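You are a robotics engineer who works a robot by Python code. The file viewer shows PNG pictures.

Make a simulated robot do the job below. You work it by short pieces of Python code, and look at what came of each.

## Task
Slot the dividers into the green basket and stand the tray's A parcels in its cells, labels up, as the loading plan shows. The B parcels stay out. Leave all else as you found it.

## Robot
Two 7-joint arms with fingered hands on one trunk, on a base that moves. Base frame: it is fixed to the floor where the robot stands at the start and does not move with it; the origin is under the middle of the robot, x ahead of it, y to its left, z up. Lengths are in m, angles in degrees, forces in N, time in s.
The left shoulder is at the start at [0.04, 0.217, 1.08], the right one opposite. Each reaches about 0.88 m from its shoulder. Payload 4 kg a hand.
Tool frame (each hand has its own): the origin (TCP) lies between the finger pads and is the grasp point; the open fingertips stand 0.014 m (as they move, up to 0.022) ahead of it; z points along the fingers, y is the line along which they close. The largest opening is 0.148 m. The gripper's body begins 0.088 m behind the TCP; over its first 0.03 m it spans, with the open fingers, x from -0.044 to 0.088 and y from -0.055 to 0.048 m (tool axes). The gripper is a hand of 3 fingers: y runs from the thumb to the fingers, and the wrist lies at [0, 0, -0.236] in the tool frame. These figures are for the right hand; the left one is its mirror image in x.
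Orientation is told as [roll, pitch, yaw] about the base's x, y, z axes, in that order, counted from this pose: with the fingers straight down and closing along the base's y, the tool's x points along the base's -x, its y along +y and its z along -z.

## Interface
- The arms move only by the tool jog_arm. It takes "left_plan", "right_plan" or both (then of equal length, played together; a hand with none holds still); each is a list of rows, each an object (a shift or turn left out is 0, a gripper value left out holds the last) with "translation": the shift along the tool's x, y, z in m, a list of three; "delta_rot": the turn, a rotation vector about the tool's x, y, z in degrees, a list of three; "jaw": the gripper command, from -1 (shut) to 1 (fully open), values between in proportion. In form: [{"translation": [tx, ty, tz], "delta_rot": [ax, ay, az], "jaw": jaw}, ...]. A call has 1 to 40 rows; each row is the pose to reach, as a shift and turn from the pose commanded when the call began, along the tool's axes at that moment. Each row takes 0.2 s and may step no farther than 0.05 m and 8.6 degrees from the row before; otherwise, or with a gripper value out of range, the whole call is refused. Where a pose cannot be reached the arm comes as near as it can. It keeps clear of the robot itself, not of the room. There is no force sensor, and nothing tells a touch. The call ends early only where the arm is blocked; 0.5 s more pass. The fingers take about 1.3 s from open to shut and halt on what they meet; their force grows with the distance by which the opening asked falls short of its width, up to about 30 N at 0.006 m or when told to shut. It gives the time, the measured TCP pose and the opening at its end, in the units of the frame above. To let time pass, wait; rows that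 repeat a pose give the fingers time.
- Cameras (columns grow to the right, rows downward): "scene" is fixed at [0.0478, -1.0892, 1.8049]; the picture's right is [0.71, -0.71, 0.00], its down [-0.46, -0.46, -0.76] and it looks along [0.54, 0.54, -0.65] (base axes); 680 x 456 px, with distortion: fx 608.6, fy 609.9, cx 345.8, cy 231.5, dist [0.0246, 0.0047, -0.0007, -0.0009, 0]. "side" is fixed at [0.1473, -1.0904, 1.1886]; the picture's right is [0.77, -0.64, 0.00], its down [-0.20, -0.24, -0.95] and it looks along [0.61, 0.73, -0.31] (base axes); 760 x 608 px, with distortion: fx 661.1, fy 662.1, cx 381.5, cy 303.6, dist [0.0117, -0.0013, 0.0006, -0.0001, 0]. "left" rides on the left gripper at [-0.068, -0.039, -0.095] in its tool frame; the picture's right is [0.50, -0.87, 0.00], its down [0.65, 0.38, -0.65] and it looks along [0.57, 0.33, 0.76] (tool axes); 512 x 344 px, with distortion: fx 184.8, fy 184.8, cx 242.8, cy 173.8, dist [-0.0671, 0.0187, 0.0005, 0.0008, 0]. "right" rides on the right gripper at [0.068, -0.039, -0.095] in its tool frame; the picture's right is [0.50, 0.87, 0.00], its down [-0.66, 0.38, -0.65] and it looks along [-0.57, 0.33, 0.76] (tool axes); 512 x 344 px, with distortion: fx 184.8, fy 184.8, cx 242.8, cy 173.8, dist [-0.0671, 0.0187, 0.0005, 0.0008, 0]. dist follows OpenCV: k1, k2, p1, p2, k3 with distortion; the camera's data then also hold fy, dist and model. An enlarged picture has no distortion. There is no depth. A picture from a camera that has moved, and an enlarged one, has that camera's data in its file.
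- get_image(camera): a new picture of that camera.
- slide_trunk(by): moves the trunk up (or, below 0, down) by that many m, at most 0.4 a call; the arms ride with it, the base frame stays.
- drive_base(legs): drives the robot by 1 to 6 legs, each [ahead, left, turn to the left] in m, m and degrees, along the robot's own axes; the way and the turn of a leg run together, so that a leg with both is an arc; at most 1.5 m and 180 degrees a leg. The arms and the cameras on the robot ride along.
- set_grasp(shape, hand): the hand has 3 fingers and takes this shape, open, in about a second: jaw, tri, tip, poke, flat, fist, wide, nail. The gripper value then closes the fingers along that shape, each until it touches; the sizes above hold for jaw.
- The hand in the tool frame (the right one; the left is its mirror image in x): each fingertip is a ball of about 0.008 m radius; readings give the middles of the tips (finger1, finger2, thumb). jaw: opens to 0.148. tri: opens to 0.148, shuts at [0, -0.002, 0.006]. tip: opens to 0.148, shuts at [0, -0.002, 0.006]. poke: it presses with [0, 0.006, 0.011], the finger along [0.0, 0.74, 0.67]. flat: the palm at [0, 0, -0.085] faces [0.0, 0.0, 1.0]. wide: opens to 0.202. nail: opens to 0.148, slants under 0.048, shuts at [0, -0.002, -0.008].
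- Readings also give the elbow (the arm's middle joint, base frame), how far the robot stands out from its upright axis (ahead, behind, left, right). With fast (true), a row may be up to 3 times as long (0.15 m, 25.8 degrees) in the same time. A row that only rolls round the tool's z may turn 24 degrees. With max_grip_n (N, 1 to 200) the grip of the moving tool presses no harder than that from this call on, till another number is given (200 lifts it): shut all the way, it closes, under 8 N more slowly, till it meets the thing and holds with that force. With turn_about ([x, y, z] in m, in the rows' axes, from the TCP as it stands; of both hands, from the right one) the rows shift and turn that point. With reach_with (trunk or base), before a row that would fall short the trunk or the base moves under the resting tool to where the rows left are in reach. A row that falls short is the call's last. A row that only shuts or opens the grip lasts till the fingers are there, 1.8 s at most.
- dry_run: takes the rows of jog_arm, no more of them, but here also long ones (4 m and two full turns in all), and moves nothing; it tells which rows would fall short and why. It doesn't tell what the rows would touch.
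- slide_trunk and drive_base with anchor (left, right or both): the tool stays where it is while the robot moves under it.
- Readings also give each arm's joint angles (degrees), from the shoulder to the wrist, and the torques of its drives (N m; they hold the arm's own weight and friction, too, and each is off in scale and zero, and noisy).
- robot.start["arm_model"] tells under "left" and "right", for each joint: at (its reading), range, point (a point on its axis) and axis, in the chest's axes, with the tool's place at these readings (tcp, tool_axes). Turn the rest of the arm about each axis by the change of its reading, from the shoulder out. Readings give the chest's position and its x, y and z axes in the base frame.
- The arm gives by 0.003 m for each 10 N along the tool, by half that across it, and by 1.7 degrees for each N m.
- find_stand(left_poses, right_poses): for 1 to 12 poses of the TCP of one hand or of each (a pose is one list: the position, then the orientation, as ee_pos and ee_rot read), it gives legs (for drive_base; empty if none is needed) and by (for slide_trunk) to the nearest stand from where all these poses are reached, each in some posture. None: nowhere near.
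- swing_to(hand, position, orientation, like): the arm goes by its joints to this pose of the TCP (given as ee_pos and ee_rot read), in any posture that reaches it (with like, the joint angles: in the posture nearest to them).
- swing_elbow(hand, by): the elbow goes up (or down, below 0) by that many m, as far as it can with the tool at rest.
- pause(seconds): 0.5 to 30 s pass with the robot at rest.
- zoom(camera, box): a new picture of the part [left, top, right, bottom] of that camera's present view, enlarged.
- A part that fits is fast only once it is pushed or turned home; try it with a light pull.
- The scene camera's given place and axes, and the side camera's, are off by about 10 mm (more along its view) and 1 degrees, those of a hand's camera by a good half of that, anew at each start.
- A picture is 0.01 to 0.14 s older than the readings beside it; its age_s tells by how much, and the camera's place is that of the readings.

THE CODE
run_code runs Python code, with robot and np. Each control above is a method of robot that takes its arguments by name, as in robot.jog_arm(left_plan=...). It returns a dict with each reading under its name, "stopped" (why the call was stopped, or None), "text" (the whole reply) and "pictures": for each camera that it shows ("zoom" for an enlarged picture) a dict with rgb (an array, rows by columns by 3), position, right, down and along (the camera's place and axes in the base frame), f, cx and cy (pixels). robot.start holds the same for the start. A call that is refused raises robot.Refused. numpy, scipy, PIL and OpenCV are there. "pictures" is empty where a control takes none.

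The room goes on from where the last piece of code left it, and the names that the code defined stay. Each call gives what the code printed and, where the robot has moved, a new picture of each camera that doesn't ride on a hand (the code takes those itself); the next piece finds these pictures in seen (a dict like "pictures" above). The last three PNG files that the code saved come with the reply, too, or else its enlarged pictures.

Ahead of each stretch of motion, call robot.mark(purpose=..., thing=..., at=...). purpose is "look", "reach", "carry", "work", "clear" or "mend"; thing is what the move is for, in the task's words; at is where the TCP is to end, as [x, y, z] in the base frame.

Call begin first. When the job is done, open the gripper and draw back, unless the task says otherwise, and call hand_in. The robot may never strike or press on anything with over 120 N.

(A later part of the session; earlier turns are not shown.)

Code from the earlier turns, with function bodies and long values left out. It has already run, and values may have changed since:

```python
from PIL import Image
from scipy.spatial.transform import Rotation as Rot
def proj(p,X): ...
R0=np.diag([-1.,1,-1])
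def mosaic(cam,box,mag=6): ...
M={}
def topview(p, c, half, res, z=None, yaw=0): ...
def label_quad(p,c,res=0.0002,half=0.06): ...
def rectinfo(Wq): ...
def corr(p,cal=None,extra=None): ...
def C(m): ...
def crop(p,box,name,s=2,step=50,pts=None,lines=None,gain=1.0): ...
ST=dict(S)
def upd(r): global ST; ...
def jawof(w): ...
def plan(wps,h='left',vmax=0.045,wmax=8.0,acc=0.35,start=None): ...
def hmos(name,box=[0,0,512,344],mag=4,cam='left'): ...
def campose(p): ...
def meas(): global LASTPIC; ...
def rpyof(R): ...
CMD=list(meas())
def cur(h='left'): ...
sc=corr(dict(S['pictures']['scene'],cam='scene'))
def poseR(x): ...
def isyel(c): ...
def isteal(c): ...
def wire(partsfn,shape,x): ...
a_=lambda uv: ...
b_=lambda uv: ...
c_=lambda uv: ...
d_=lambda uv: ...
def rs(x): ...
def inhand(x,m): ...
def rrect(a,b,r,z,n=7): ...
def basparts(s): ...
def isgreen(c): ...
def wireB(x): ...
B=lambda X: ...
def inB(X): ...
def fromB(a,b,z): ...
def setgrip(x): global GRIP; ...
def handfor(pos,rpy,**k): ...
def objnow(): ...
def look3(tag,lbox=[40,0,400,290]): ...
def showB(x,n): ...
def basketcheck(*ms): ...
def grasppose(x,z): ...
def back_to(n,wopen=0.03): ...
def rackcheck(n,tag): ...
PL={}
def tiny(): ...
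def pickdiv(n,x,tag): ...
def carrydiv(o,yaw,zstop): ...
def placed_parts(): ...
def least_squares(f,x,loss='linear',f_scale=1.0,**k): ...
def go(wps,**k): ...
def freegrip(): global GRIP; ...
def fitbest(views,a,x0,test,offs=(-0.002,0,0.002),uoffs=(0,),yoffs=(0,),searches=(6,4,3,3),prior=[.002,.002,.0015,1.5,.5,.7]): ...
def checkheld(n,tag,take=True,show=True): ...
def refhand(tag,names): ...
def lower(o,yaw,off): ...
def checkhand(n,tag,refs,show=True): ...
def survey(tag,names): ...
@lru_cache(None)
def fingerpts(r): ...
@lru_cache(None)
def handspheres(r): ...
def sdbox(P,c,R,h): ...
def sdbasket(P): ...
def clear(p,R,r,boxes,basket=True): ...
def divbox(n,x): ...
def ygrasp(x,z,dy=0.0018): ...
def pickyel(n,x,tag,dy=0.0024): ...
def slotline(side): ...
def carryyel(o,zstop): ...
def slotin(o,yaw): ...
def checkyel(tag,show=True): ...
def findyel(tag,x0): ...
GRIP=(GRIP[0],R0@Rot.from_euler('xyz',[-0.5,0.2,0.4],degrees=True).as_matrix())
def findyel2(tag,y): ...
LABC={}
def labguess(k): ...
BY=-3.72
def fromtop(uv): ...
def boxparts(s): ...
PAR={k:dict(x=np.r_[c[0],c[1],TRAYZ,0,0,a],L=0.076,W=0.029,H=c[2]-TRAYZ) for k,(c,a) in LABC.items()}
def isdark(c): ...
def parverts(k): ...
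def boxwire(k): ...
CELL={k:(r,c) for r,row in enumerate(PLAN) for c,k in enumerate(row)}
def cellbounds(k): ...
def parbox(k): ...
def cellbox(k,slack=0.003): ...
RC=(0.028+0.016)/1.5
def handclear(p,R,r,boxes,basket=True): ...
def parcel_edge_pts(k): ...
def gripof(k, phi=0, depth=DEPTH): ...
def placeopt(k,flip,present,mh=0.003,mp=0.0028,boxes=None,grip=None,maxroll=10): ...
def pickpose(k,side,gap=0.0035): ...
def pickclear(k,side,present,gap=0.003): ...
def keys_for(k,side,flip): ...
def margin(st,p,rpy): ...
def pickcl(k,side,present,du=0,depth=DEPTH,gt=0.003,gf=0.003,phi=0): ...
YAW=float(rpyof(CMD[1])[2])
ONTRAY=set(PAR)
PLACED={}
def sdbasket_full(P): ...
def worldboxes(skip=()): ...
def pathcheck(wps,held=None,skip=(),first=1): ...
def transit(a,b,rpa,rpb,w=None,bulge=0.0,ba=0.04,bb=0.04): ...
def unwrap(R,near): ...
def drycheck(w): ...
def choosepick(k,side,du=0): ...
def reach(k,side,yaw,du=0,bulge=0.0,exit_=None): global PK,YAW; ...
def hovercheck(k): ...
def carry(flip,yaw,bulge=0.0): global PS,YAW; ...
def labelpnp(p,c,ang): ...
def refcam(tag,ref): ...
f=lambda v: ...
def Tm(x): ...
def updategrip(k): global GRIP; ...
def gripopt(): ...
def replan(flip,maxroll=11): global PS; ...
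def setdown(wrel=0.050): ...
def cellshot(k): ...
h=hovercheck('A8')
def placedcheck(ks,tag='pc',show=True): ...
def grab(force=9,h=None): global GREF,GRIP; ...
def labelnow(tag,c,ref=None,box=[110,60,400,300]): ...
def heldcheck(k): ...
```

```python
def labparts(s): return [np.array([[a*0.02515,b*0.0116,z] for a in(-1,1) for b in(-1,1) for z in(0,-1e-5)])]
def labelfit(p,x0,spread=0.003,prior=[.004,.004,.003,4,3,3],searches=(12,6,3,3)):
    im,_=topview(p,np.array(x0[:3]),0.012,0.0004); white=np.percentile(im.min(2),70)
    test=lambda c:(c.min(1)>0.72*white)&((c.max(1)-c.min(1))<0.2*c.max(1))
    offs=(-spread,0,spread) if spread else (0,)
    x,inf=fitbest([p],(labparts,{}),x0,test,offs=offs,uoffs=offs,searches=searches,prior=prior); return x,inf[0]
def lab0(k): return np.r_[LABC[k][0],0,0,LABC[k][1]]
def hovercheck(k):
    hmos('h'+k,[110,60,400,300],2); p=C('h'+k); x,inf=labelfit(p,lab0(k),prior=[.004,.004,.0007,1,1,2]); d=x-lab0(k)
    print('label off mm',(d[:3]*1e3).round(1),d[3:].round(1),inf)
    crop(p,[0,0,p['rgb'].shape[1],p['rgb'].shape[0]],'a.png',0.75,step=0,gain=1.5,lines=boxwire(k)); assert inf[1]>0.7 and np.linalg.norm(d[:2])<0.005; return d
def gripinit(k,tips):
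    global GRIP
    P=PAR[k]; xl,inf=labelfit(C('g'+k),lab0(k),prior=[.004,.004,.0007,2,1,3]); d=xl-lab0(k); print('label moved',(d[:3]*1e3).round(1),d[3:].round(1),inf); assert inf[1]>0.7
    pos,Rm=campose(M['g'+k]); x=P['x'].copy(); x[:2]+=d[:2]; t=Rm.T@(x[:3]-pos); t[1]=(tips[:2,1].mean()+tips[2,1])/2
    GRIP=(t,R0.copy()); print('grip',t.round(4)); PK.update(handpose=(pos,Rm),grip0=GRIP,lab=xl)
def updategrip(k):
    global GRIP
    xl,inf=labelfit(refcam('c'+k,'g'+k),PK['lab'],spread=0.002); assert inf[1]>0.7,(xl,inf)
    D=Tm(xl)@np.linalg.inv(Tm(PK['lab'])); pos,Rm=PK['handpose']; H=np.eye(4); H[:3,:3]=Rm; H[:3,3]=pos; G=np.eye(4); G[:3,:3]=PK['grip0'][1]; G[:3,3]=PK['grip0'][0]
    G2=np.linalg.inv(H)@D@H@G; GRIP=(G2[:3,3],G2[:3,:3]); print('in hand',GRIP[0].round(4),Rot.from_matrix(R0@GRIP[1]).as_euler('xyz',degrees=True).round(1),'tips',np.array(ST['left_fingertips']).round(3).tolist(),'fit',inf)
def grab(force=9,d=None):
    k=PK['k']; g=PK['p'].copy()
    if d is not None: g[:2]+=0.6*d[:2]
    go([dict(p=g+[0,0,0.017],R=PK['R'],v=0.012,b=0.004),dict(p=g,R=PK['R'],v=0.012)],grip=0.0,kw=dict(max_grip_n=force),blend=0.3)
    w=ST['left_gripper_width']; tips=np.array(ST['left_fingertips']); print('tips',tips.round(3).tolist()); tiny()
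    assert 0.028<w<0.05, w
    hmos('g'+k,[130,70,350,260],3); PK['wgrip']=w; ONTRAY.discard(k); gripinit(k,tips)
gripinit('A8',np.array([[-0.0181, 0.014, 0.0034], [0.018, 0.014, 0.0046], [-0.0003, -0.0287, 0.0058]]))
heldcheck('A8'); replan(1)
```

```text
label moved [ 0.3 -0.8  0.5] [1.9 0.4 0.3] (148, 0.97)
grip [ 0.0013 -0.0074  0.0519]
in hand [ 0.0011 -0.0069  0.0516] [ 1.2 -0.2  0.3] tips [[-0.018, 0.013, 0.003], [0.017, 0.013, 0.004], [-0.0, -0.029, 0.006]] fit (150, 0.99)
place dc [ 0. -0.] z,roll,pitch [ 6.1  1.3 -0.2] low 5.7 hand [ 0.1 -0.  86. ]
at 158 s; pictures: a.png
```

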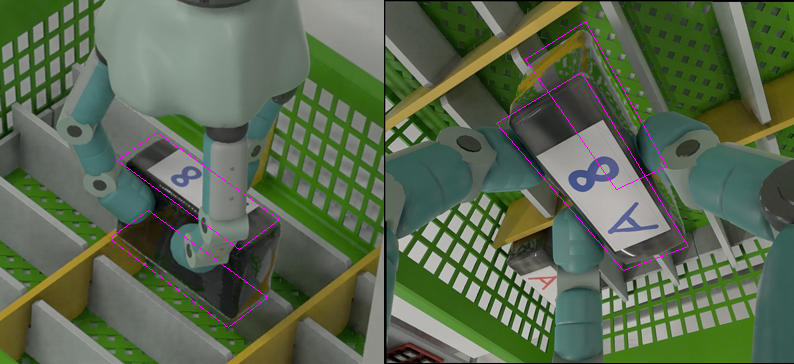

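```python
def gripinit(k,tips):
    global GRIP
    P=PAR[k]; xl,inf=labelfit(C('g'+k),lab0(k),prior=[.004,.004,.0007,3,1,3]); d=xl-lab0(k); print('label moved',(d[:3]*1e3).round(1),d[3:].round(1),inf); assert inf[1]>0.7
    pos,Rm=campose(M['g'+k]); x=P['x'].copy(); x[:2]+=d[:2]; t=Rm.T@(x[:3]-pos)
    n=Rm.T@poseR(xl)[:,2]; roll=np.degrees(np.arcsin(-n[1]))   # top towards the thumb is positive
    t[1]=(tips[:2,1].mean()+tips[2,1])/2+(t[2]-0.005)*np.tan(np.radians(roll))
    GRIP=(t,R0@Rot.from_euler('x',roll,degrees=True).as_matrix()); print('grip',t.round(4),'roll',round(roll,1)); PK.update(handpose=(pos,Rm),grip0=GRIP,lab=xl)
gripinit('A8',np.array([[-0.0181, 0.014, 0.0034], [0.018, 0.014, 0.0046], [-0.0003, -0.0287, 0.0058]]))
updategrip('A8'); replan(1); setdown(); h=cellshot('A8'); print(ST['left_fingertips'])
```

```text
label moved [ 0.3 -0.8  0.5] [2.1 0.4 0.3] (148, 0.97)
grip [ 0.0013 -0.0059  0.0519] roll 1.8
in hand [ 0.0011 -0.0055  0.0516] [ 2.9 -0.2  0.3] tips [[-0.018, 0.013, 0.003], [0.017, 0.013, 0.004], [-0.0, -0.029, 0.006]] fit (150, 0.99)
place dc [-0. -0.] z,roll,pitch [ 6.2  3.  -0.2] low 5.4 hand [ 0.1 -0.  86. ]
t 159.2 pos [ 0.7824 -0.5683  0.8092] [ 0.07 -0.14 86.07] w 0.0381 err mm [ 0.2 -1.1  0.6] deg [ 0.14 -0.04  0.06] 
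  q [79.9, 31.4, -75.3, 73.5, -141.3, 118.9, 39.7] elbow [0.7185, -0.292, 1.0223] chest z 1.0721 tq [24.25, 5.46, 5.74, 3.25, 0.15, 0.17, 0.19]
t 160.2 pos [ 0.7824 -0.5681  0.8095] [ 0.07 -0.14 86.08] w 0.0504 err mm [ 0.1 -0.5  0.8] deg [ 0.09 -0.03  0.05] 
  q [79.9, 31.4, -75.3, 73.6, -141.4, 118.9, 39.7] elbow [0.7185, -0.292, 1.0223] chest z 1.0721 tq [24.09, 4.85, 5.32, 2.77, 0.23, 0.28, 0.16]
A8 label rel. cell middle mm [ 4.  -0.3  2.9] tilt [-6.3  6.4] yaw 2.1 fit 1.8 0.2
[[-0.029, 0.0166, 0.0062], [0.0288, 0.017, 0.0062], [-0.0001, -0.033, 0.0061]]
at 160 s; pictures: scene, side, a.png
```

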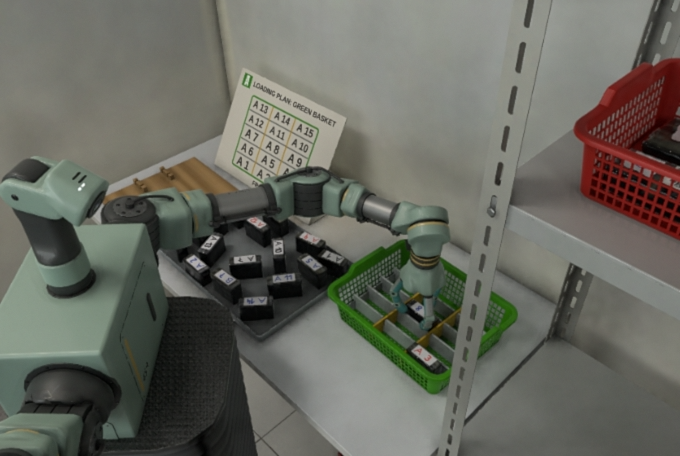

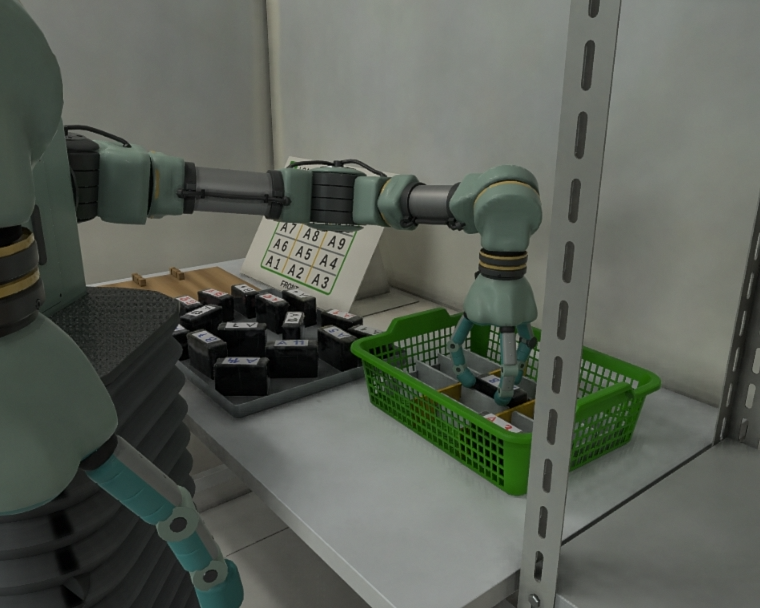

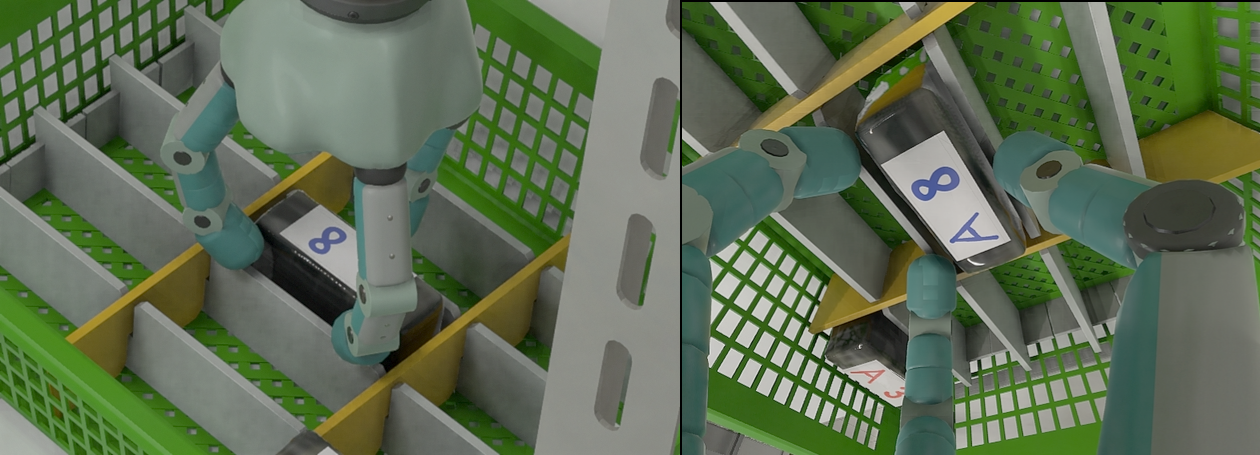

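```python
PK=choosepick('A13',0); g=PK['p']; b=unwrap(PK['R'],203)
S2=np.array([0.162,-0.56,-25.]); S1=np.array(ST['robot x, y, heading'])
rz=lambda a:Rot.from_euler('z',a,degrees=True).as_matrix()
pre=np.r_[S1[:2],0]+rz(S1[2]-S2[2])@(g-np.r_[S2[:2],0]); pre[2]=0.89; b2=b+[0,0,S1[2]-S2[2]]; print(S1,pre,b2)
p,R=cur(); a=unwrap(R,YAW)
w=[dict(p=p+[0,0,0.03],v=0.022,b=0.012)]+transit([p[0],p[1]+0.008,0.89],pre,a,b2,w=PK['w'],ba=0.03)
pathcheck(w,skip=['A8']); drycheck(w)
robot.mark(purpose='reach',thing='parcel A13',at=[float(v) for v in g])
go(w,tol=0.007)
th=S2[2]-S1[2]; d=rz(-S1[2]-th/2)@np.r_[S2[:2]-S1[:2],0]*np.radians(th/2)/np.sin(np.radians(th/2))
r=upd(robot.drive_base(legs=[[float(d[0]),float(d[1]),float(th)]])); print(r['stopped'],ST['robot x, y, heading'],ST['left_ee_pos'],ST['left_ee_rot'],ST['left_joint angles'],ST['right_ee_pos'])
CMD[:]=meas(); YAW=unwrap(CMD[1],203)[2]; tiny()
```

```text
A13 gaps 0.007 0.006 depth 0.0095 [('B12', 4.9), ('A6', 16.8)]
[  0.1928  -0.3198 -43.5   ] [0.7739 0.0092 0.89  ] [  0.       0.     184.2596]
near: {} of 18
t 164.4 pos [0.7755 0.0119 0.8897] [   0.04   -0.21 -176.14] w 0.0585 err mm [ 1.6  2.7 -0.3] deg [-0.06  0.21 -0.4 ] 
  q [74.3, 114.3, -72.1, 102.9, -119.7, 112.5, 90.3] elbow [0.5239, 0.1386, 1.1148] chest z 1.071 tq [1.87, 9.21, 5.97, 1.45, 0.21, 0.29, 0.19]
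None [0.1684, -0.5576, -24.7] [0.6097, -0.0545, 0.889] [0.0, -0.2, -157.4] [74.3, 114.3, -72.2, 103.0, -119.7, 112.3, 90.4] [0.3129, -1.036, 0.9603]
at 167 s; pictures: scene, side, a.png
```

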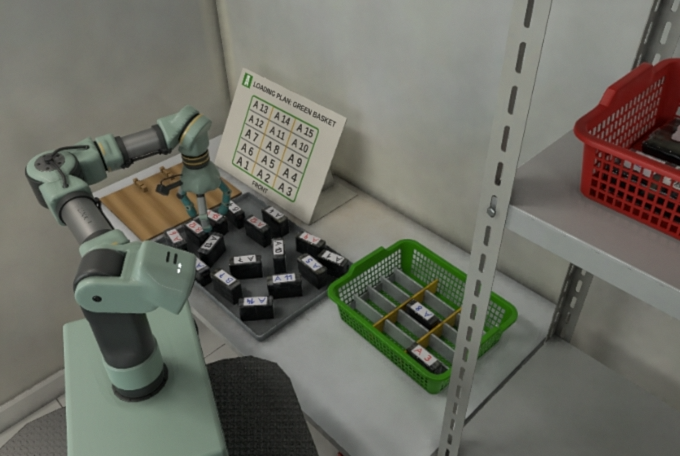

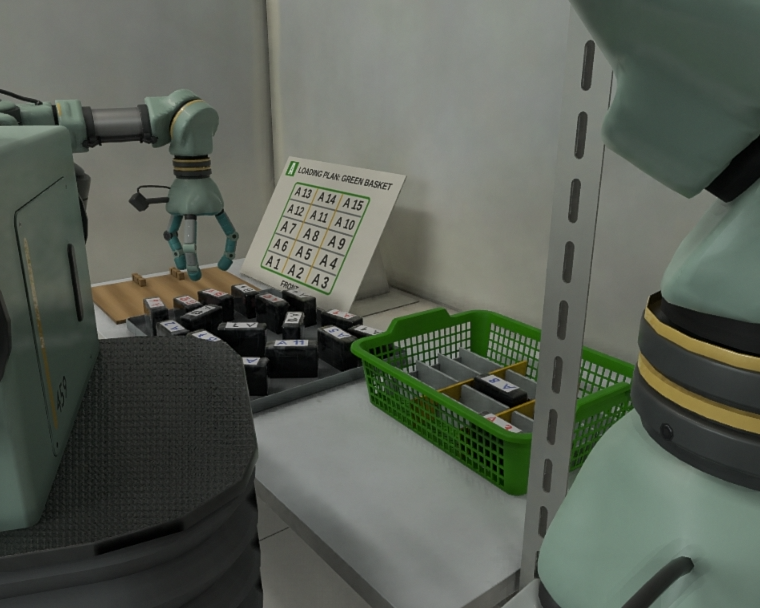

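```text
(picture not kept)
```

```python
def placedcheck(ks,tag='pc',show=True):
    M['sc'+tag]=mosaic('scene',[335,225,525,385]); p=C('sc'+tag)
    for k in ks:
        x0,x1,y0,y1=cellbounds(k); P=PAR[k]; c=fromB((x0+x1)/2,(y0+y1)/2,0.7507+P['H'])
        best=None
        for dyaw in(-4,0,4):
            x,inf=labelfit(p,np.r_[c,0,0,BY+90+dyaw],spread=0.004,prior=[.005,.005,.0003,1,1,4],searches=(10,5,3))
            if best is None or inf[0]*inf[1]>best[1][0]*best[1][1]: best=(x,inf)
        x,inf=best; print(k,'in cell: off mm',((inB(x)-inB(c))[:2]*1e3).round(1),'tilt',x[3:5].round(1),'yaw',round(x[5]-BY-90,1),inf)
        if inf[1]>0.75 and inf[0]>40:
            PLACED[k]=(np.array([x[0],x[1],0.7507+P['H']/2]),rz(x[5]-90),np.array([P['W']/2+0.001,P['L']/2+0.001,P['H']/2]))
    x=basketcheck('sc'+tag)
    if show:
        A=crop(p,[30,30,1130,930],None,0.55,step=0,gain=1.3); h=Image.open('a.png').convert('RGB'); im=Image.new('RGB',(A.width+h.width,max(A.height,h.height))); im.paste(A,(0,0)); im.paste(h,(A.width,0)); im.save('a.png')
def carry(flip,yaw,bulge=0.0):
    global PS,YAW
    k=PK['k']; replan(flip)
    p,R=cur(); a=unwrap(R,YAW); b=unwrap(PS['R'],yaw); g=PS['p']; zh=0.874+GRIP[0][2]
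    hov=g+[0,0,0.801-(0.7507+PS['low'])]
    A=np.array([p[0],p[1],zh]); Bp=np.array([g[0],g[1],max(zh-0.003,hov[2]+0.04)]); dirn=(Bp-A)/np.linalg.norm(Bp-A)
    w=[dict(p=p+[0,0,0.012],v=0.012,b=0.004),dict(p=p+[0,0,0.066],v=0.03,b=0.012)]+transit(A+dirn*0.02,Bp-dirn*0.004,a,b,bulge=bulge,ba=0.03,bb=0.035)+[dict(p=hov,rpy=b,v=0.025)]
    m=pathcheck(w,held=k,skip=[k],first=2); drycheck(w); assert m>-0.001
    robot.mark(purpose='carry',thing='parcel '+k,at=[float(v) for v in g]); YAW=b[2]
    if len(plan(w,wmax=8.4))>40:
        go(w[:2]); go(w[2:],tol=0.007,wmax=8.5,acc=0.45)
    else: go(w,tol=0.007,wmax=8.4)
    assert abs(ST['left_gripper_width']-PK['wgrip'])<0.005
    heldcheck(k); replan(flip)
d=hovercheck('A13'); placedcheck(['A3','A8'],show=False)
grab(9,d)
p=C('gA13'); crop(p,[0,0,640,568],'a.png',0.6,step=0,gain=1.5)
replan(0)
```

```text
label off mm [ 0.1 -0.6 -0.2] [ 0.1  0.1 -0.4] (71, 1.0)
A3 in cell: off mm [2.4 5.7] tilt [0.3 0.4] yaw -0.6 (99, 1.0)
A8 in cell: off mm [ 2.6 -2.1] tilt [0.1 0.4] yaw -0.2 (89, 1.0)
basket moved mm [-0.   0.2] deg -0.22
t 171.1 pos [ 0.6089 -0.0649  0.8026] [   0.03   -0.2  -157.36] w 0.0381 err mm [ 0.1 -0.9  1. ] deg [-0.1   0.17 -0.12] 
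  q [82.4, 113.0, -92.6, 105.5, -118.7, 95.9, 100.8] elbow [0.336, -0.0132, 1.0881] chest z 1.0737 tq [2.2, 5.85, 5.82, 1.35, 0.24, 0.3, 0.13]
tips [[-0.018, 0.012, 0.004], [0.015, 0.012, 0.005], [0.0, -0.03, 0.006]]
label moved [-0.3 -2.5  0.5] [-2.1 -0.9  0.6] (158, 1.0)
grip [-0.0012 -0.0072  0.0523] roll 2.0
place dc [ 0.1 -0.6] z,roll,pitch [24.  10.2  0.8] low 21.0 hand [  8.2   0.8 -93.7]
at 171 s; pictures: scene, side, a.png
```

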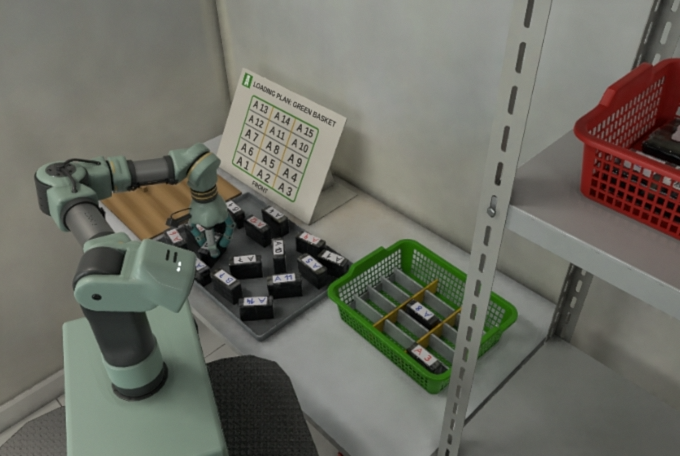

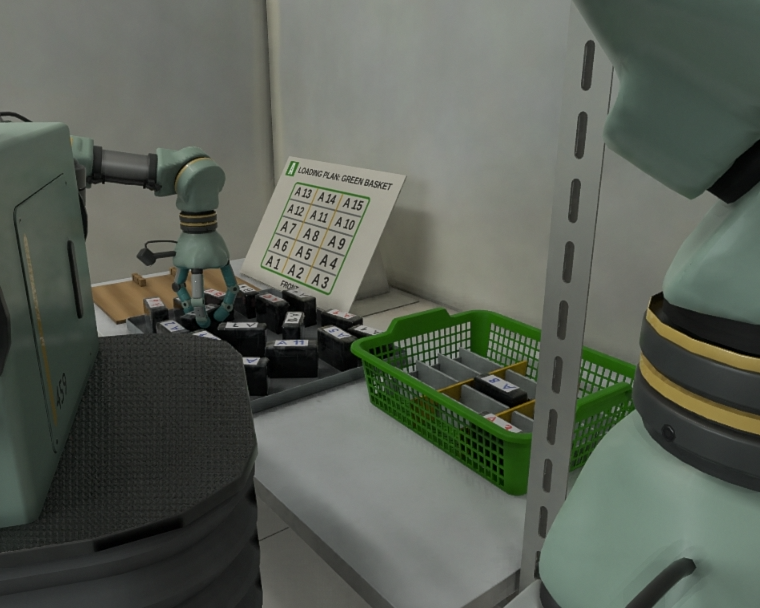

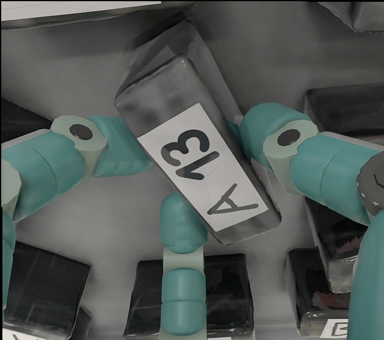

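```python
PAR['A13']['W']=0.027
for mh,mp in((0.003,0.0028),(0.002,0.0022),(0.0015,0.002),(0.001,0.002),(0.0,0.002)):
    s=placeopt('A13',0,list(PLACED),mh=mh,mp=mp,boxes=PLACED,grip=gripopt(),maxroll=12)
    print(mh,mp,np.round(s['dc'],1),s['v'][2:].round(1),round(s['low']*1e3,1),clear(s['p'],s['R'],RC,{'G1':divbox('G',PL['G1'])}),clear(s['p'],s['R'],RC+0.0035,{'G1':divbox('G',PL['G1'])}))
print(cellbounds('A13')); tiny()
```

```text
0.003 0.0028 [ 1.7 -2.6] [19.2 11.9  0.3] 16.2 {'basket': (5.0, 'f13'), 'G1': (13.0, 'th3')} {'basket': (3.7, 'f23'), 'G1': (13.5, 'th3')}
0.002 0.0022 [ 1.2 -2.7] [14.5 11.4  0.6] 11.5 {'basket': (4.1, 'f13'), 'G1': (8.7, 'th3')} {'basket': (2.9, 'f13'), 'G1': (9.6, 'th3')}
0.0015 0.002 [ 2.2 -1.4] [12.7 12.   0.7] 9.4 {'basket': (3.6, 'f13'), 'G1': (6.5, 'th3')} {'basket': (2.3, 'f23'), 'G1': (7.4, 'th3')}
0.001 0.002 [ 2.1 -2. ] [10.2 11.9  0.6] 7.1 {'basket': (3.1, 'f13'), 'G1': (4.3, 'th3')} {'basket': (1.8, 'f23'), 'G1': (5.4, 'th3')}
0.0 0.002 [ 3.1 -1.5] [ 9.3 12.   0.7] 6.1 {'basket': (2.1, 'f13'), 'G1': (3.0, 'th3')} {'basket': (0.8, 'f23'), 'G1': (4.1, 'th3')}
(np.float64(0.06913941221586256), 0.1085, np.float64(0.048517537124281696), 0.137)
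at 171 s; pictures: a.png
```

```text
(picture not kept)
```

```python
def replan(flip,maxroll=12):
    global PS
    k=PK['k']; outer=CELL[k][0] in(0,4)
    PS=placeopt(k,flip,list(PLACED),mh=0.002 if outer else 0.0025,mp=0.0022 if outer else 0.003,boxes=PLACED,grip=gripopt(),maxroll=maxroll)
    print('place dc',np.round(PS['dc'],1),'z,roll,pitch',PS['v'][2:].round(1),'low',round(PS['low']*1e3,1),'hand',rpyof(PS['R']).round(1))
_gi=gripinit
def gripinit(k,tips):
    PAR[k]['W']=float(np.clip(tips[:2,1].mean()-tips[2,1]-0.015,0.026,0.03)); _gi(k,tips)
carry(0,-94)
```

```text
place dc [ 1.2 -2.7] z,roll,pitch [14.5 11.4  0.6] low 11.5 hand [  9.4   0.6 -93.7]
near: {} of 46
left hand would fall short: row 24, 25, 26, 27, 28, 29, 30, 31, 32, 33, 34, 35, 36, 37, 38, 39, 40 (row 24: joint 5, 7 at its end (1 is at the shoulder); short by 0.008 m and 100.0 degrees; another posture of the arm reaches the last pose; with reach_with the robot looks for a place from which the rows are in reach)
left fingertips at the last pose, as now bent (base frame): [[0.891, -0.502, 0.855], [0.893, -0.468, 0.855], [0.851, -0.482, 0.846]]
Traceback (most recent call last):
  File "code86", line 10, in <module>
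    carry(0,-94)
    ~~~~~^^^^^^^
  File "code84", line 23, in carry
    m=pathcheck(w,held=k,skip=[k],first=2); drycheck(w); assert m>-0.001
                                            ~~~~~~~~^^^
  File "code74", line 35, in drycheck
    if 'every row is in reach' not in t: print(t); raise RuntimeError('not in reach')
                                                   ^^^^^^^^^^^^^^^^^^^^^^^^^^^^^^^^^^
RuntimeError: not in reach
at 171 s; pictures: scene, side
```

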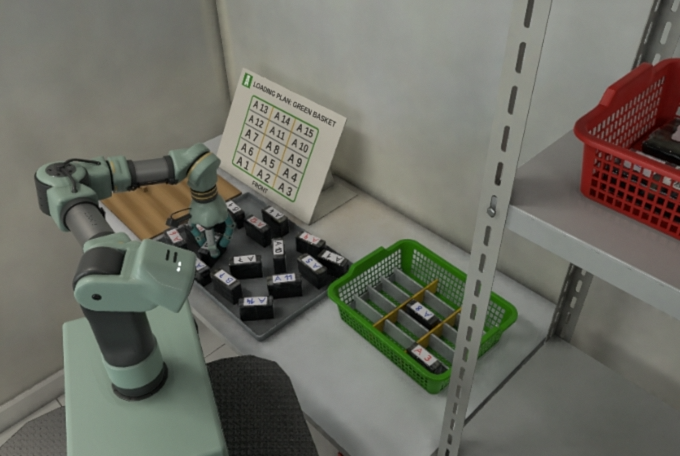

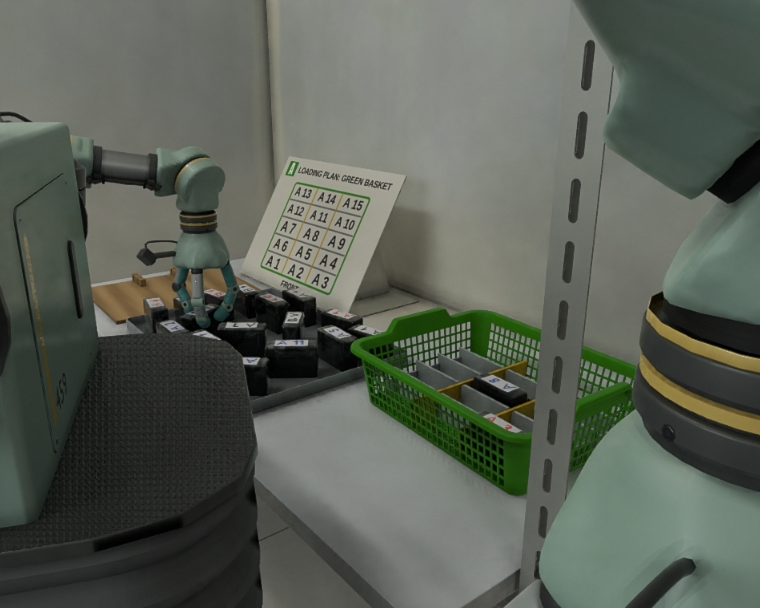

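```python
def torows(path,p0,Rs):
    out=[]; prev=np.zeros(3)
    for x,R,w in path:
        v=np.degrees(Rot.from_matrix(Rs.T@R).as_rotvec()); n=np.linalg.norm(v)
        if n>1e-6:
            v2=v*(1-360/n)
            if np.linalg.norm(v2-prev)<np.linalg.norm(v-prev): v=v2
        prev=v; out.append({'translation':[float(a) for a in Rs.T@(x-p0)],'delta_rot':[float(a) for a in v],'jaw':jawof(w)})
    return out
def carry(flip,yaw,bulge=0.0):
    global PS,YAW
    k=PK['k']; replan(flip)
    p,R=cur(); a=unwrap(R,YAW); b=unwrap(PS['R'],yaw); g=PS['p']; zh=0.874+GRIP[0][2]
    hov=g+[0,0,0.801-(0.7507+PS['low'])]
    A=np.array([p[0],p[1],zh]); Bp=np.array([g[0],g[1],max(zh-0.003,hov[2]+0.04)]); dirn=(Bp-A)/np.linalg.norm(Bp-A)
    w=[dict(p=p+[0,0,0.012],v=0.012,b=0.004),dict(p=p+[0,0,0.066],v=0.03,b=0.012)]+transit(A+dirn*0.02,Bp-dirn*0.004,a,b,bulge=bulge,ba=0.03,bb=0.035)+[dict(p=hov,rpy=b,v=0.025)]
    m=pathcheck(w,held=k,skip=[k],first=2); drycheck(w); assert m>-0.001
    robot.mark(purpose='carry',thing='parcel '+k,at=[float(v) for v in g])
    if len(plan(w,wmax=8.2))>40:
        n=len(w)//2+1; go(w[:n],tol=0.007,wmax=8.3); YAW=w[n-1]['rpy'][2]; go(w[n:],tol=0.007,wmax=8.3)
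    else: go(w,tol=0.007,wmax=8.2)
    YAW=b[2]; assert abs(ST['left_gripper_width']-PK['wgrip'])<0.005
    heldcheck(k); replan(flip)
carry(0,-94)
```

```text
place dc [ 1.2 -2.7] z,roll,pitch [14.5 11.4  0.6] low 11.5 hand [  9.4   0.6 -93.7]
near: {} of 46
t 176.0 pos [ 0.7239 -0.2427  0.9247] [ 3.6   0.09 84.47] w 0.0397 err mm [ 1.2 -2.4 -0.3] deg [ 0.09 -0.16  0.32] 
  q [72.6, 80.4, -52.4, 99.2, -148.6, 149.4, -23.4] elbow [0.5213, -0.0885, 1.0638] chest z 1.0721 tq [12.98, 8.22, 5.41, 2.01, 0.24, 0.27, 0.13]
t 181.9 pos [ 0.8764 -0.4835  0.8558] [  9.58   0.66 -93.74] w 0.0386 err mm [-3. -1. -1.] deg [ 0.06 -0.23 -0.02] 
  q [94.5, 45.6, -94.6, 75.4, -125.7, 100.8, -160.1] elbow [0.6445, -0.2737, 1.0934] chest z 1.0722 tq [22.0, 2.74, 5.6, 1.37, 0.23, 0.2, 0.15]
in hand [-0.0005 -0.0069  0.0518] [2.9 0.7 0.3] tips [[-0.015, 0.012, 0.003], [0.014, 0.012, 0.004], [-0.0, -0.031, 0.006]] fit (158, 1.0)
place dc [ 1.4 -0.7] z,roll,pitch [16.7 12.   2.8] low 12.1 hand [  9.1   2.2 -94.1]
at 182 s; pictures: scene, side, a.png
```

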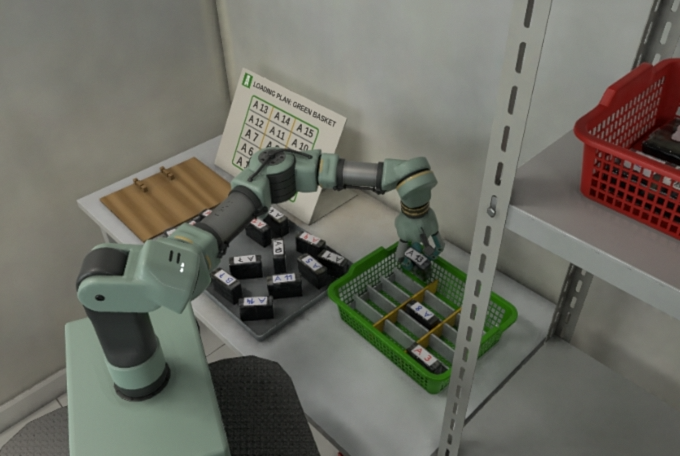

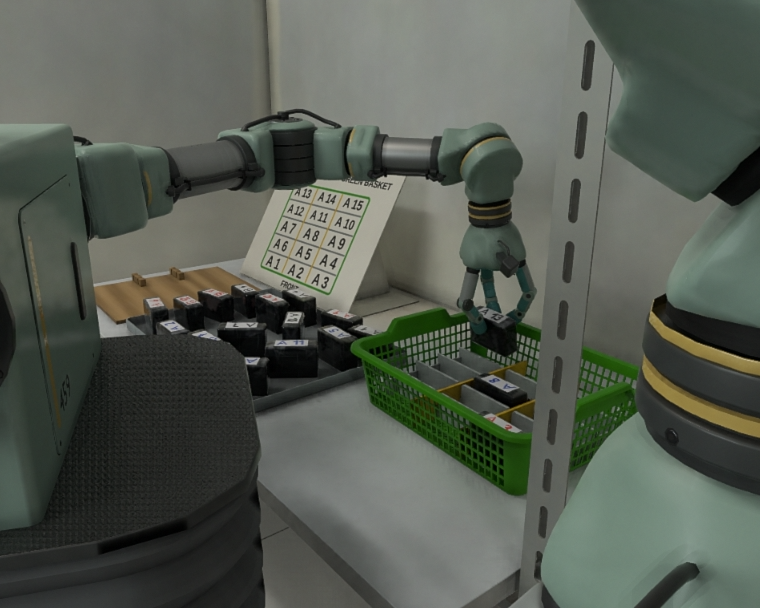

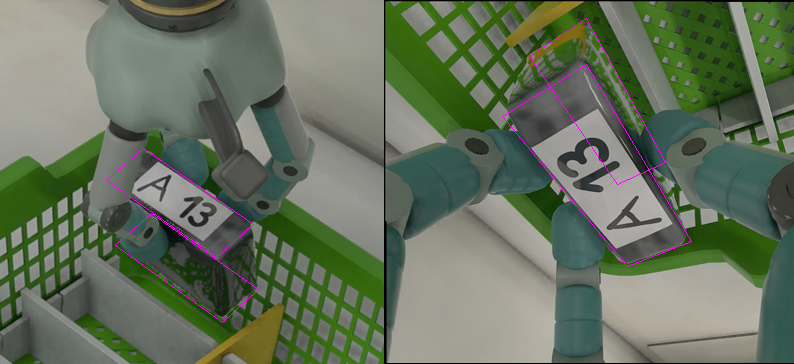

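```python
def cellshot(k):
    x0,x1,y0,y1=cellbounds(k); c=fromB((x0+x1)/2,(y0+y1)/2,0.7507+PAR[k]['H']); u=proj(sc,c)[0]; z=robot.zoom(camera='scene',box=[int(u[0]-60),int(u[1]-45),int(u[0]+60),int(u[1]+35)])['pictures']['zoom']
    hmos('r'+k,[130,70,350,260],2); p=C('r'+k); A=crop(z,[100,0,580,455],None,.8,step=0,gain=1.4); b=crop(p,[0,0,p['rgb'].shape[1],364],None,1,step=0,gain=1.5)
    im=Image.new('RGB',(A.width+b.width,364)); im.paste(A,(0,0)); im.paste(b,(A.width,0)); im.save('a.png')
    x,inf=labelfit(p,np.r_[c,0,0,BY+90],spread=0.004,prior=[.005,.005,.003,5,3,4]); print(k,'released: off mm',((inB(x)-inB(c))*1e3).round(1),'tilt',x[3:5].round(1),'yaw',round(x[5]-BY-90,1),inf,'tips',np.round(ST['left_fingertips'],3).tolist())
setdown(); cellshot('A13')
```

```text
t 183.4 pos [ 0.8796 -0.4805  0.8216] [  9.03   1.94 -94.26] w 0.0386 err mm [-0.1  2.2  1.9] deg [-0.26  0.06 -0.17] 
  q [91.1, 44.7, -95.2, 73.5, -126.0, 97.7, -159.9] elbow [0.6479, -0.2787, 1.0735] chest z 1.0722 tq [22.56, 3.52, 5.63, 1.69, 0.17, 0.16, 0.17]
t 184.8 pos [ 0.8797 -0.4806  0.8225] [  9.03   1.98 -94.35] w 0.0487 err mm [0.  1.5 2.3] deg [-0.14  0.05 -0.21] 
  q [91.2, 44.7, -95.2, 73.6, -126.0, 97.7, -159.8] elbow [0.6509, -0.2795, 1.0754] chest z 1.0722 tq [22.42, 3.23, 5.33, 1.68, 0.2, 0.18, 0.18]
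A13 released: off mm [ 5.5 -3.7 -0.9] tilt [0.8 0.2] yaw 2.1 (73, 0.99) tips [[-0.027, 0.017, 0.006], [0.027, 0.017, 0.006], [-0.0, -0.034, 0.006]]
at 185 s; pictures: scene, side, a.png
```

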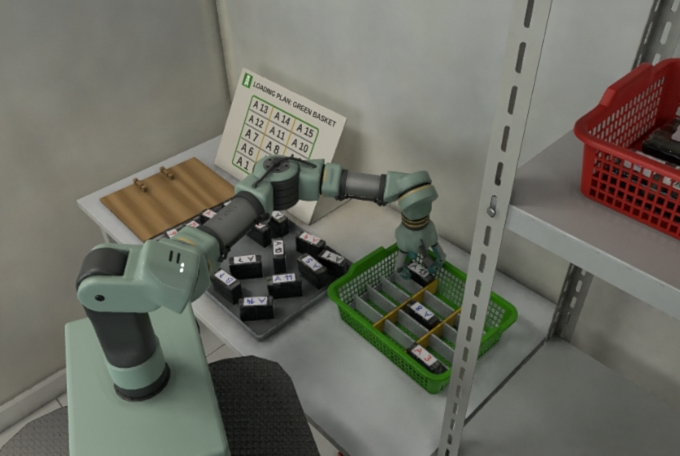

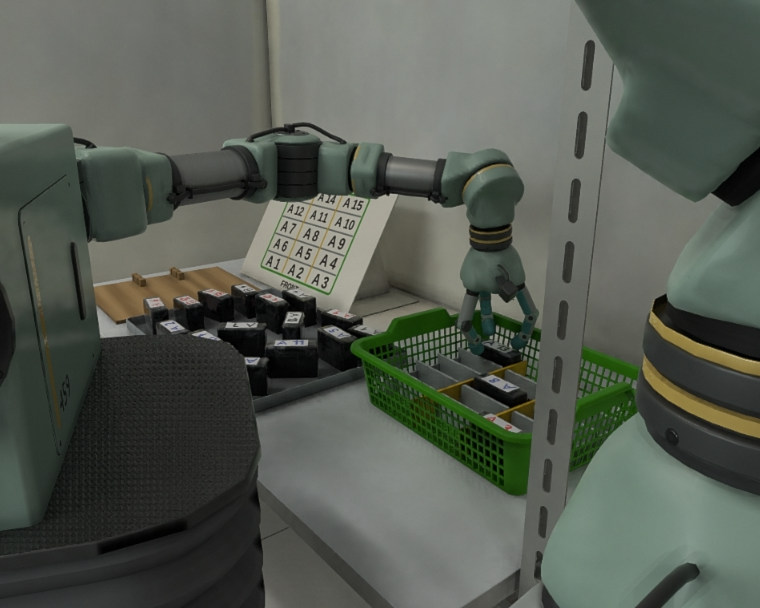

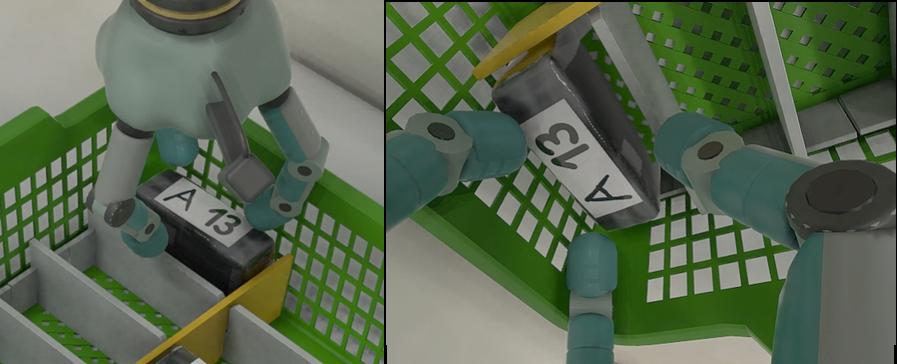

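```python
r=reach('A14',0,-41); d=hovercheck('A14'); placedcheck(['A13'])
```

```text
A14 gaps 0.003 0.003 depth 0.008 [('B7', 3.1), ('A11', 6.9)]
near: {} of 14
t 188.1 pos [ 0.5659 -0.2782  0.8299] [  0.13   0.03 -40.43] w 0.0493 err mm [ 1.7 -0.4 -0.3] deg [ 0.12 -0.06  0.17] 
  q [94.3, 98.3, -95.2, 140.7, -126.5, 109.4, -98.5] elbow [0.4256, -0.0375, 1.0691] chest z 1.071 tq [5.88, 2.9, 4.25, 1.59, 0.23, 0.23, 0.2]
label off mm [ 1.1  1.3 -0.5] [ 0.2  0.8 -0. ] (86, 0.97)
A13 in cell: off mm [ 4.  -4.5] tilt [0.1 0.1] yaw 2.2 (82, 1.0)
basket moved mm [-0.   0.2] deg -0.22
at 188 s; pictures: scene, side, a.png
```

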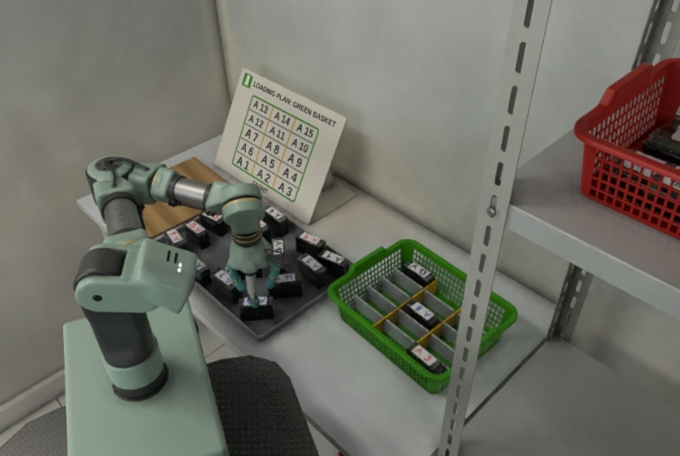

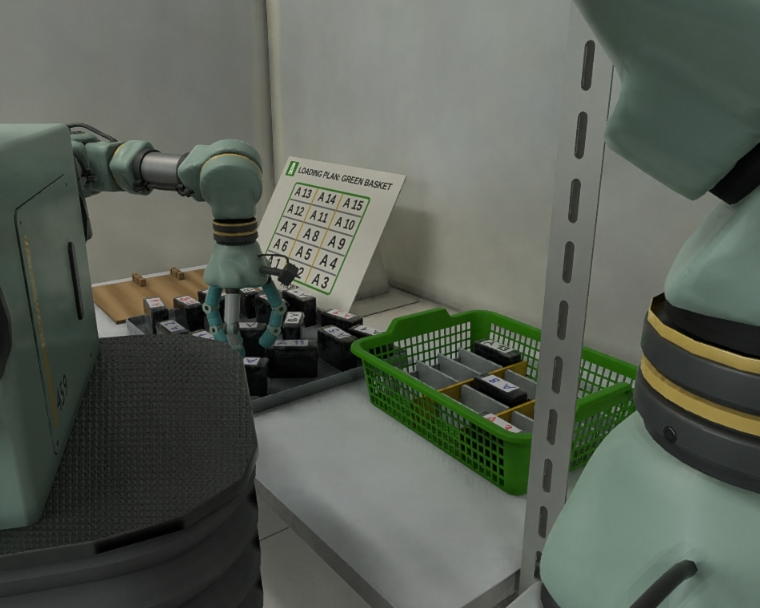

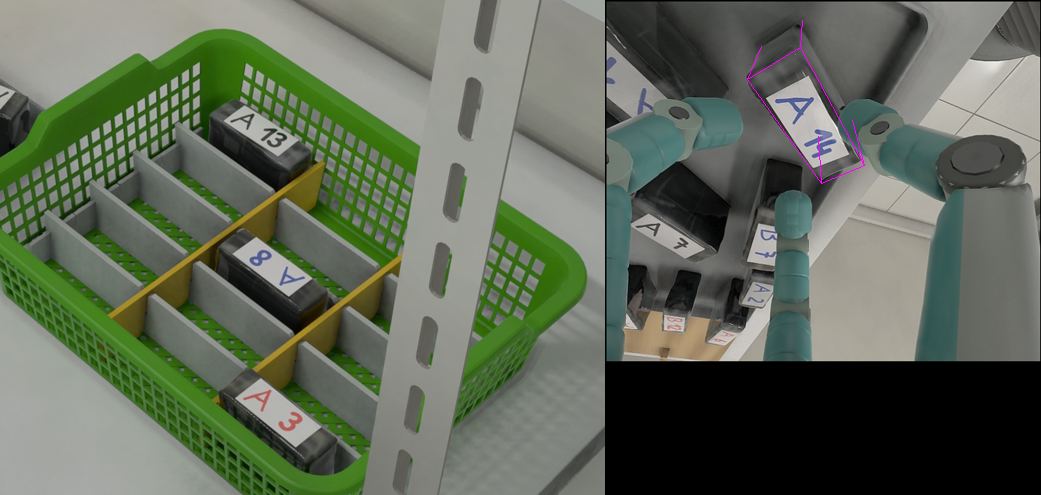

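```python
grab(9,d); carry(0,-94)
```

```text
t 190.1 pos [ 0.5644 -0.2765  0.8005] [  0.03   0.16 -40.79] w 0.0428 err mm [-0.4  0.5  0.4] deg [ 0.12  0.1  -0.19] 
  q [90.8, 98.3, -99.5, 140.3, -128.6, 102.1, -95.5] elbow [0.4246, -0.0352, 1.0677] chest z 1.071 tq [6.27, 3.63, 4.33, 2.64, 0.27, 0.23, 0.17]
tips [[-0.021, 0.013, 0.007], [0.024, 0.014, 0.005], [0.0, -0.031, 0.006]]
label moved [ 0.   2.2 -0. ] [ 0.3  0.4 -2.6] (122, 0.93)
grip [-0.0002 -0.0089  0.0502] roll -0.4
place dc [ 2.3 -0.4] z,roll,pitch [16.4 11.4 -0.5] low 13.2 hand [ 11.8  -0.5 -93.7]
near: {} of 18
t 194.9 pos [ 0.8755 -0.5713  0.855 ] [ 11.81  -0.2  -93.66] w 0.0392 err mm [ 1.2  2.8 -0.1] deg [0.25 0.02 0.06] 
  q [92.2, 35.3, -90.8, 71.2, -129.9, 101.5, -154.0] elbow [0.6597, -0.3401, 1.0836] chest z 1.0721 tq [23.93, 4.01, 5.53, 1.93, 0.16, 0.09, 0.12]
in hand [ 0.0006 -0.0063  0.0498] [ 3.3 -0.5  1.5] tips [[-0.016, 0.014, 0.004], [0.017, 0.012, 0.003], [0.0, -0.031, 0.006]] fit (151, 0.95)
place dc [ 1.3 -0. ] z,roll,pitch [22.  12.   2.3] low 17.5 hand [  8.6   3.  -95.1]
at 195 s; pictures: scene, side, a.png
```

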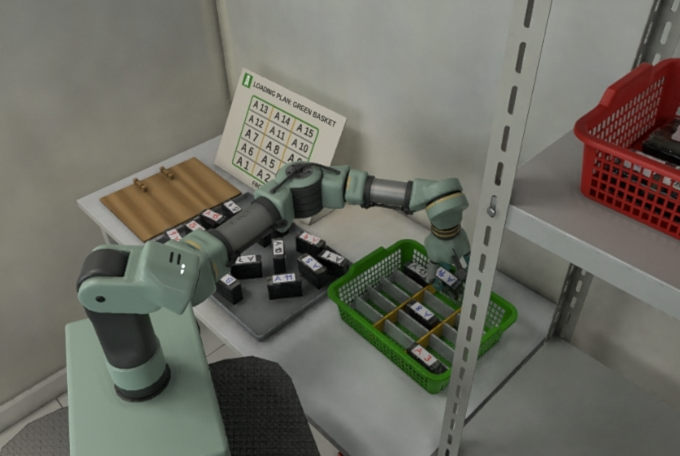

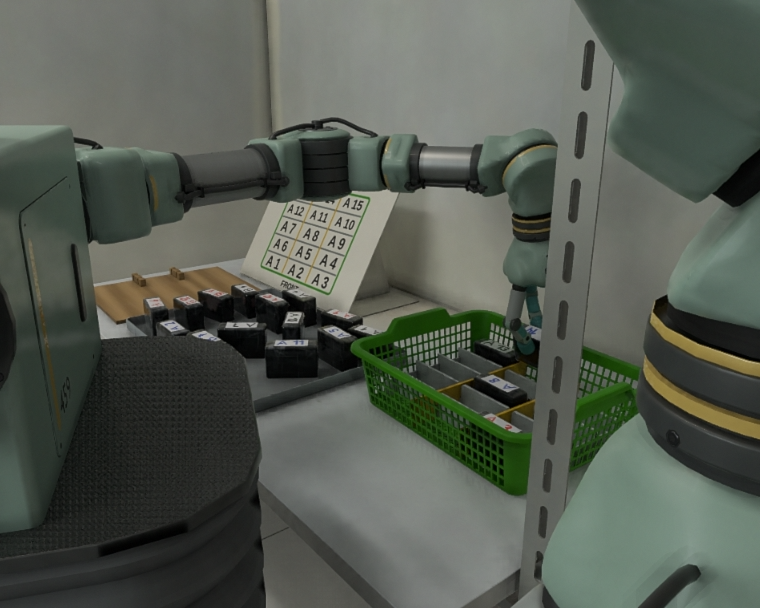

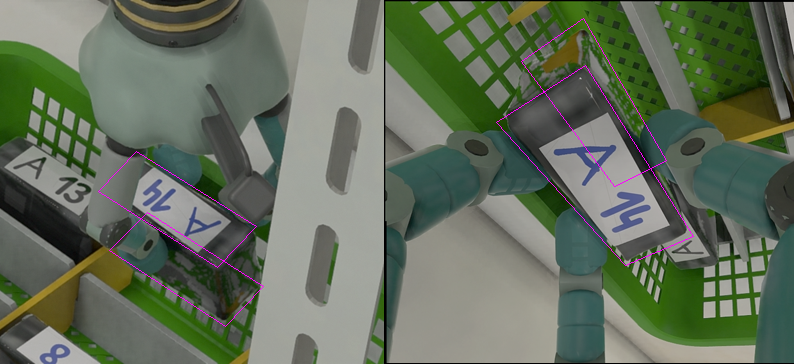

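```python
setdown(); cellshot('A14')
```

```text
t 196.6 pos [ 0.8724 -0.5776  0.8241] [  8.61   3.24 -95.06] w 0.0392 err mm [-1.  -0.1  1.3] deg [ 0.2  -0.01  0.04] 
  q [90.5, 31.4, -93.5, 65.4, -128.9, 101.9, -157.6] elbow [0.6629, -0.3651, 1.0712] chest z 1.0721 tq [24.49, 3.35, 5.54, 1.63, 0.24, 0.1, 0.12]
t 197.9 pos [ 0.8725 -0.578   0.8241] [  8.6    3.25 -95.09] w 0.0503 err mm [-0.6 -0.5  0.9] deg [ 0.15  0.   -0.  ] 
  q [90.5, 31.3, -93.5, 65.3, -128.9, 101.9, -157.7] elbow [0.6629, -0.3651, 1.0712] chest z 1.0721 tq [25.01, 3.63, 5.07, 1.79, 0.17, 0.19, 0.16]
A14 released: off mm [ 4.2 -7.4 -2.3] tilt [1.  1.1] yaw -3.7 (81, 0.96) tips [[-0.027, 0.016, 0.005], [0.027, 0.016, 0.006], [0.0, -0.033, 0.007]]
at 198 s; pictures: scene, side, a.png
```

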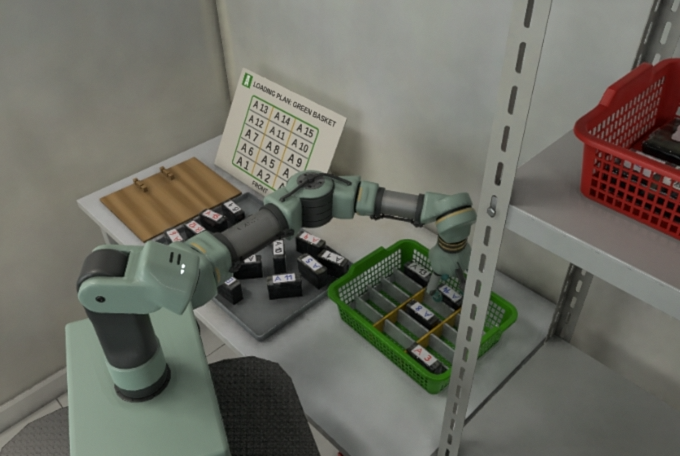

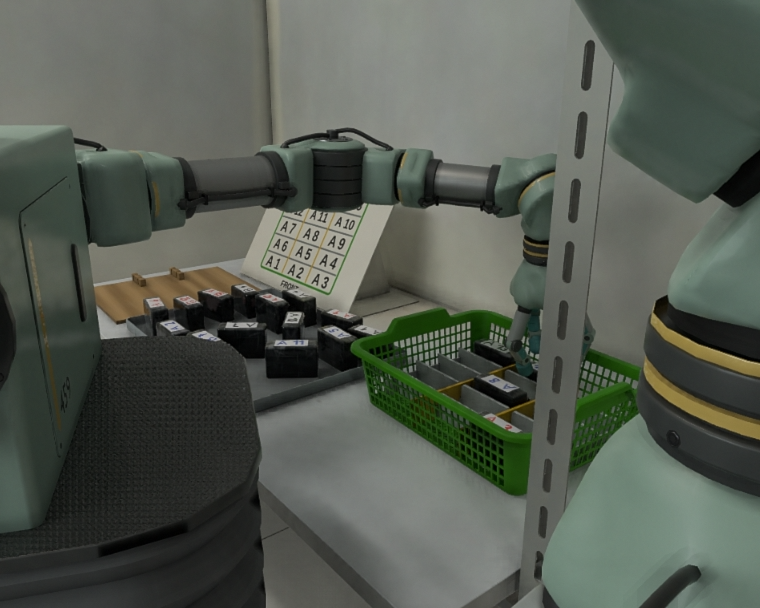

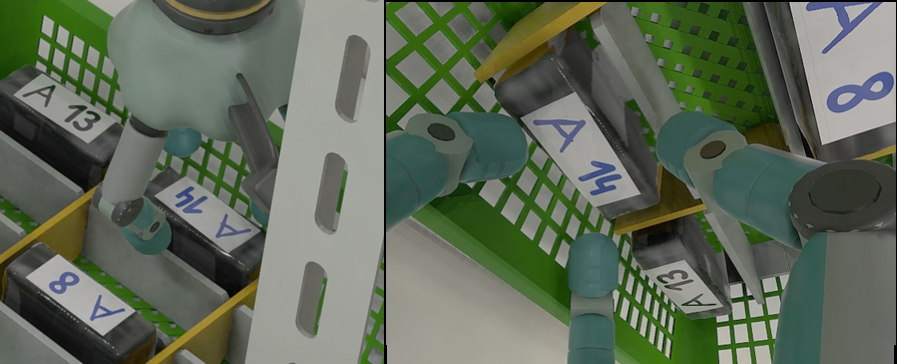

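```python
r=reach('A7',0,-37); d=hovercheck('A7'); placedcheck(['A14'])
```

```text
A7 gaps 0.007 0.006 depth 0.0095 [('A10', 14.3), ('B7', 21.2)]
near: {} of 16
t 202.3 pos [ 0.6272 -0.16    0.8334] [ -0.44   0.02 -37.5 ] w 0.06 err mm [-2.9 -2.7  0.7] deg [-0.34  0.29 -0.07] 
  q [95.5, 105.6, -93.8, 116.7, -127.0, 112.3, -128.3] elbow [0.3836, -0.0202, 1.0605] chest z 1.0676 tq [5.11, 1.95, 6.06, 1.97, 0.31, 0.34, 0.22]
label off mm [-0.3  0.8 -0.2] [ 0.1 -0.  -0.7] (88, 0.99)
A14 in cell: off mm [ 3.2 -7.1] tilt [-0.1  0.4] yaw -3.2 (86, 0.95)
basket moved mm [-0.   0.2] deg -0.22
at 202 s; pictures: scene, side, a.png
```

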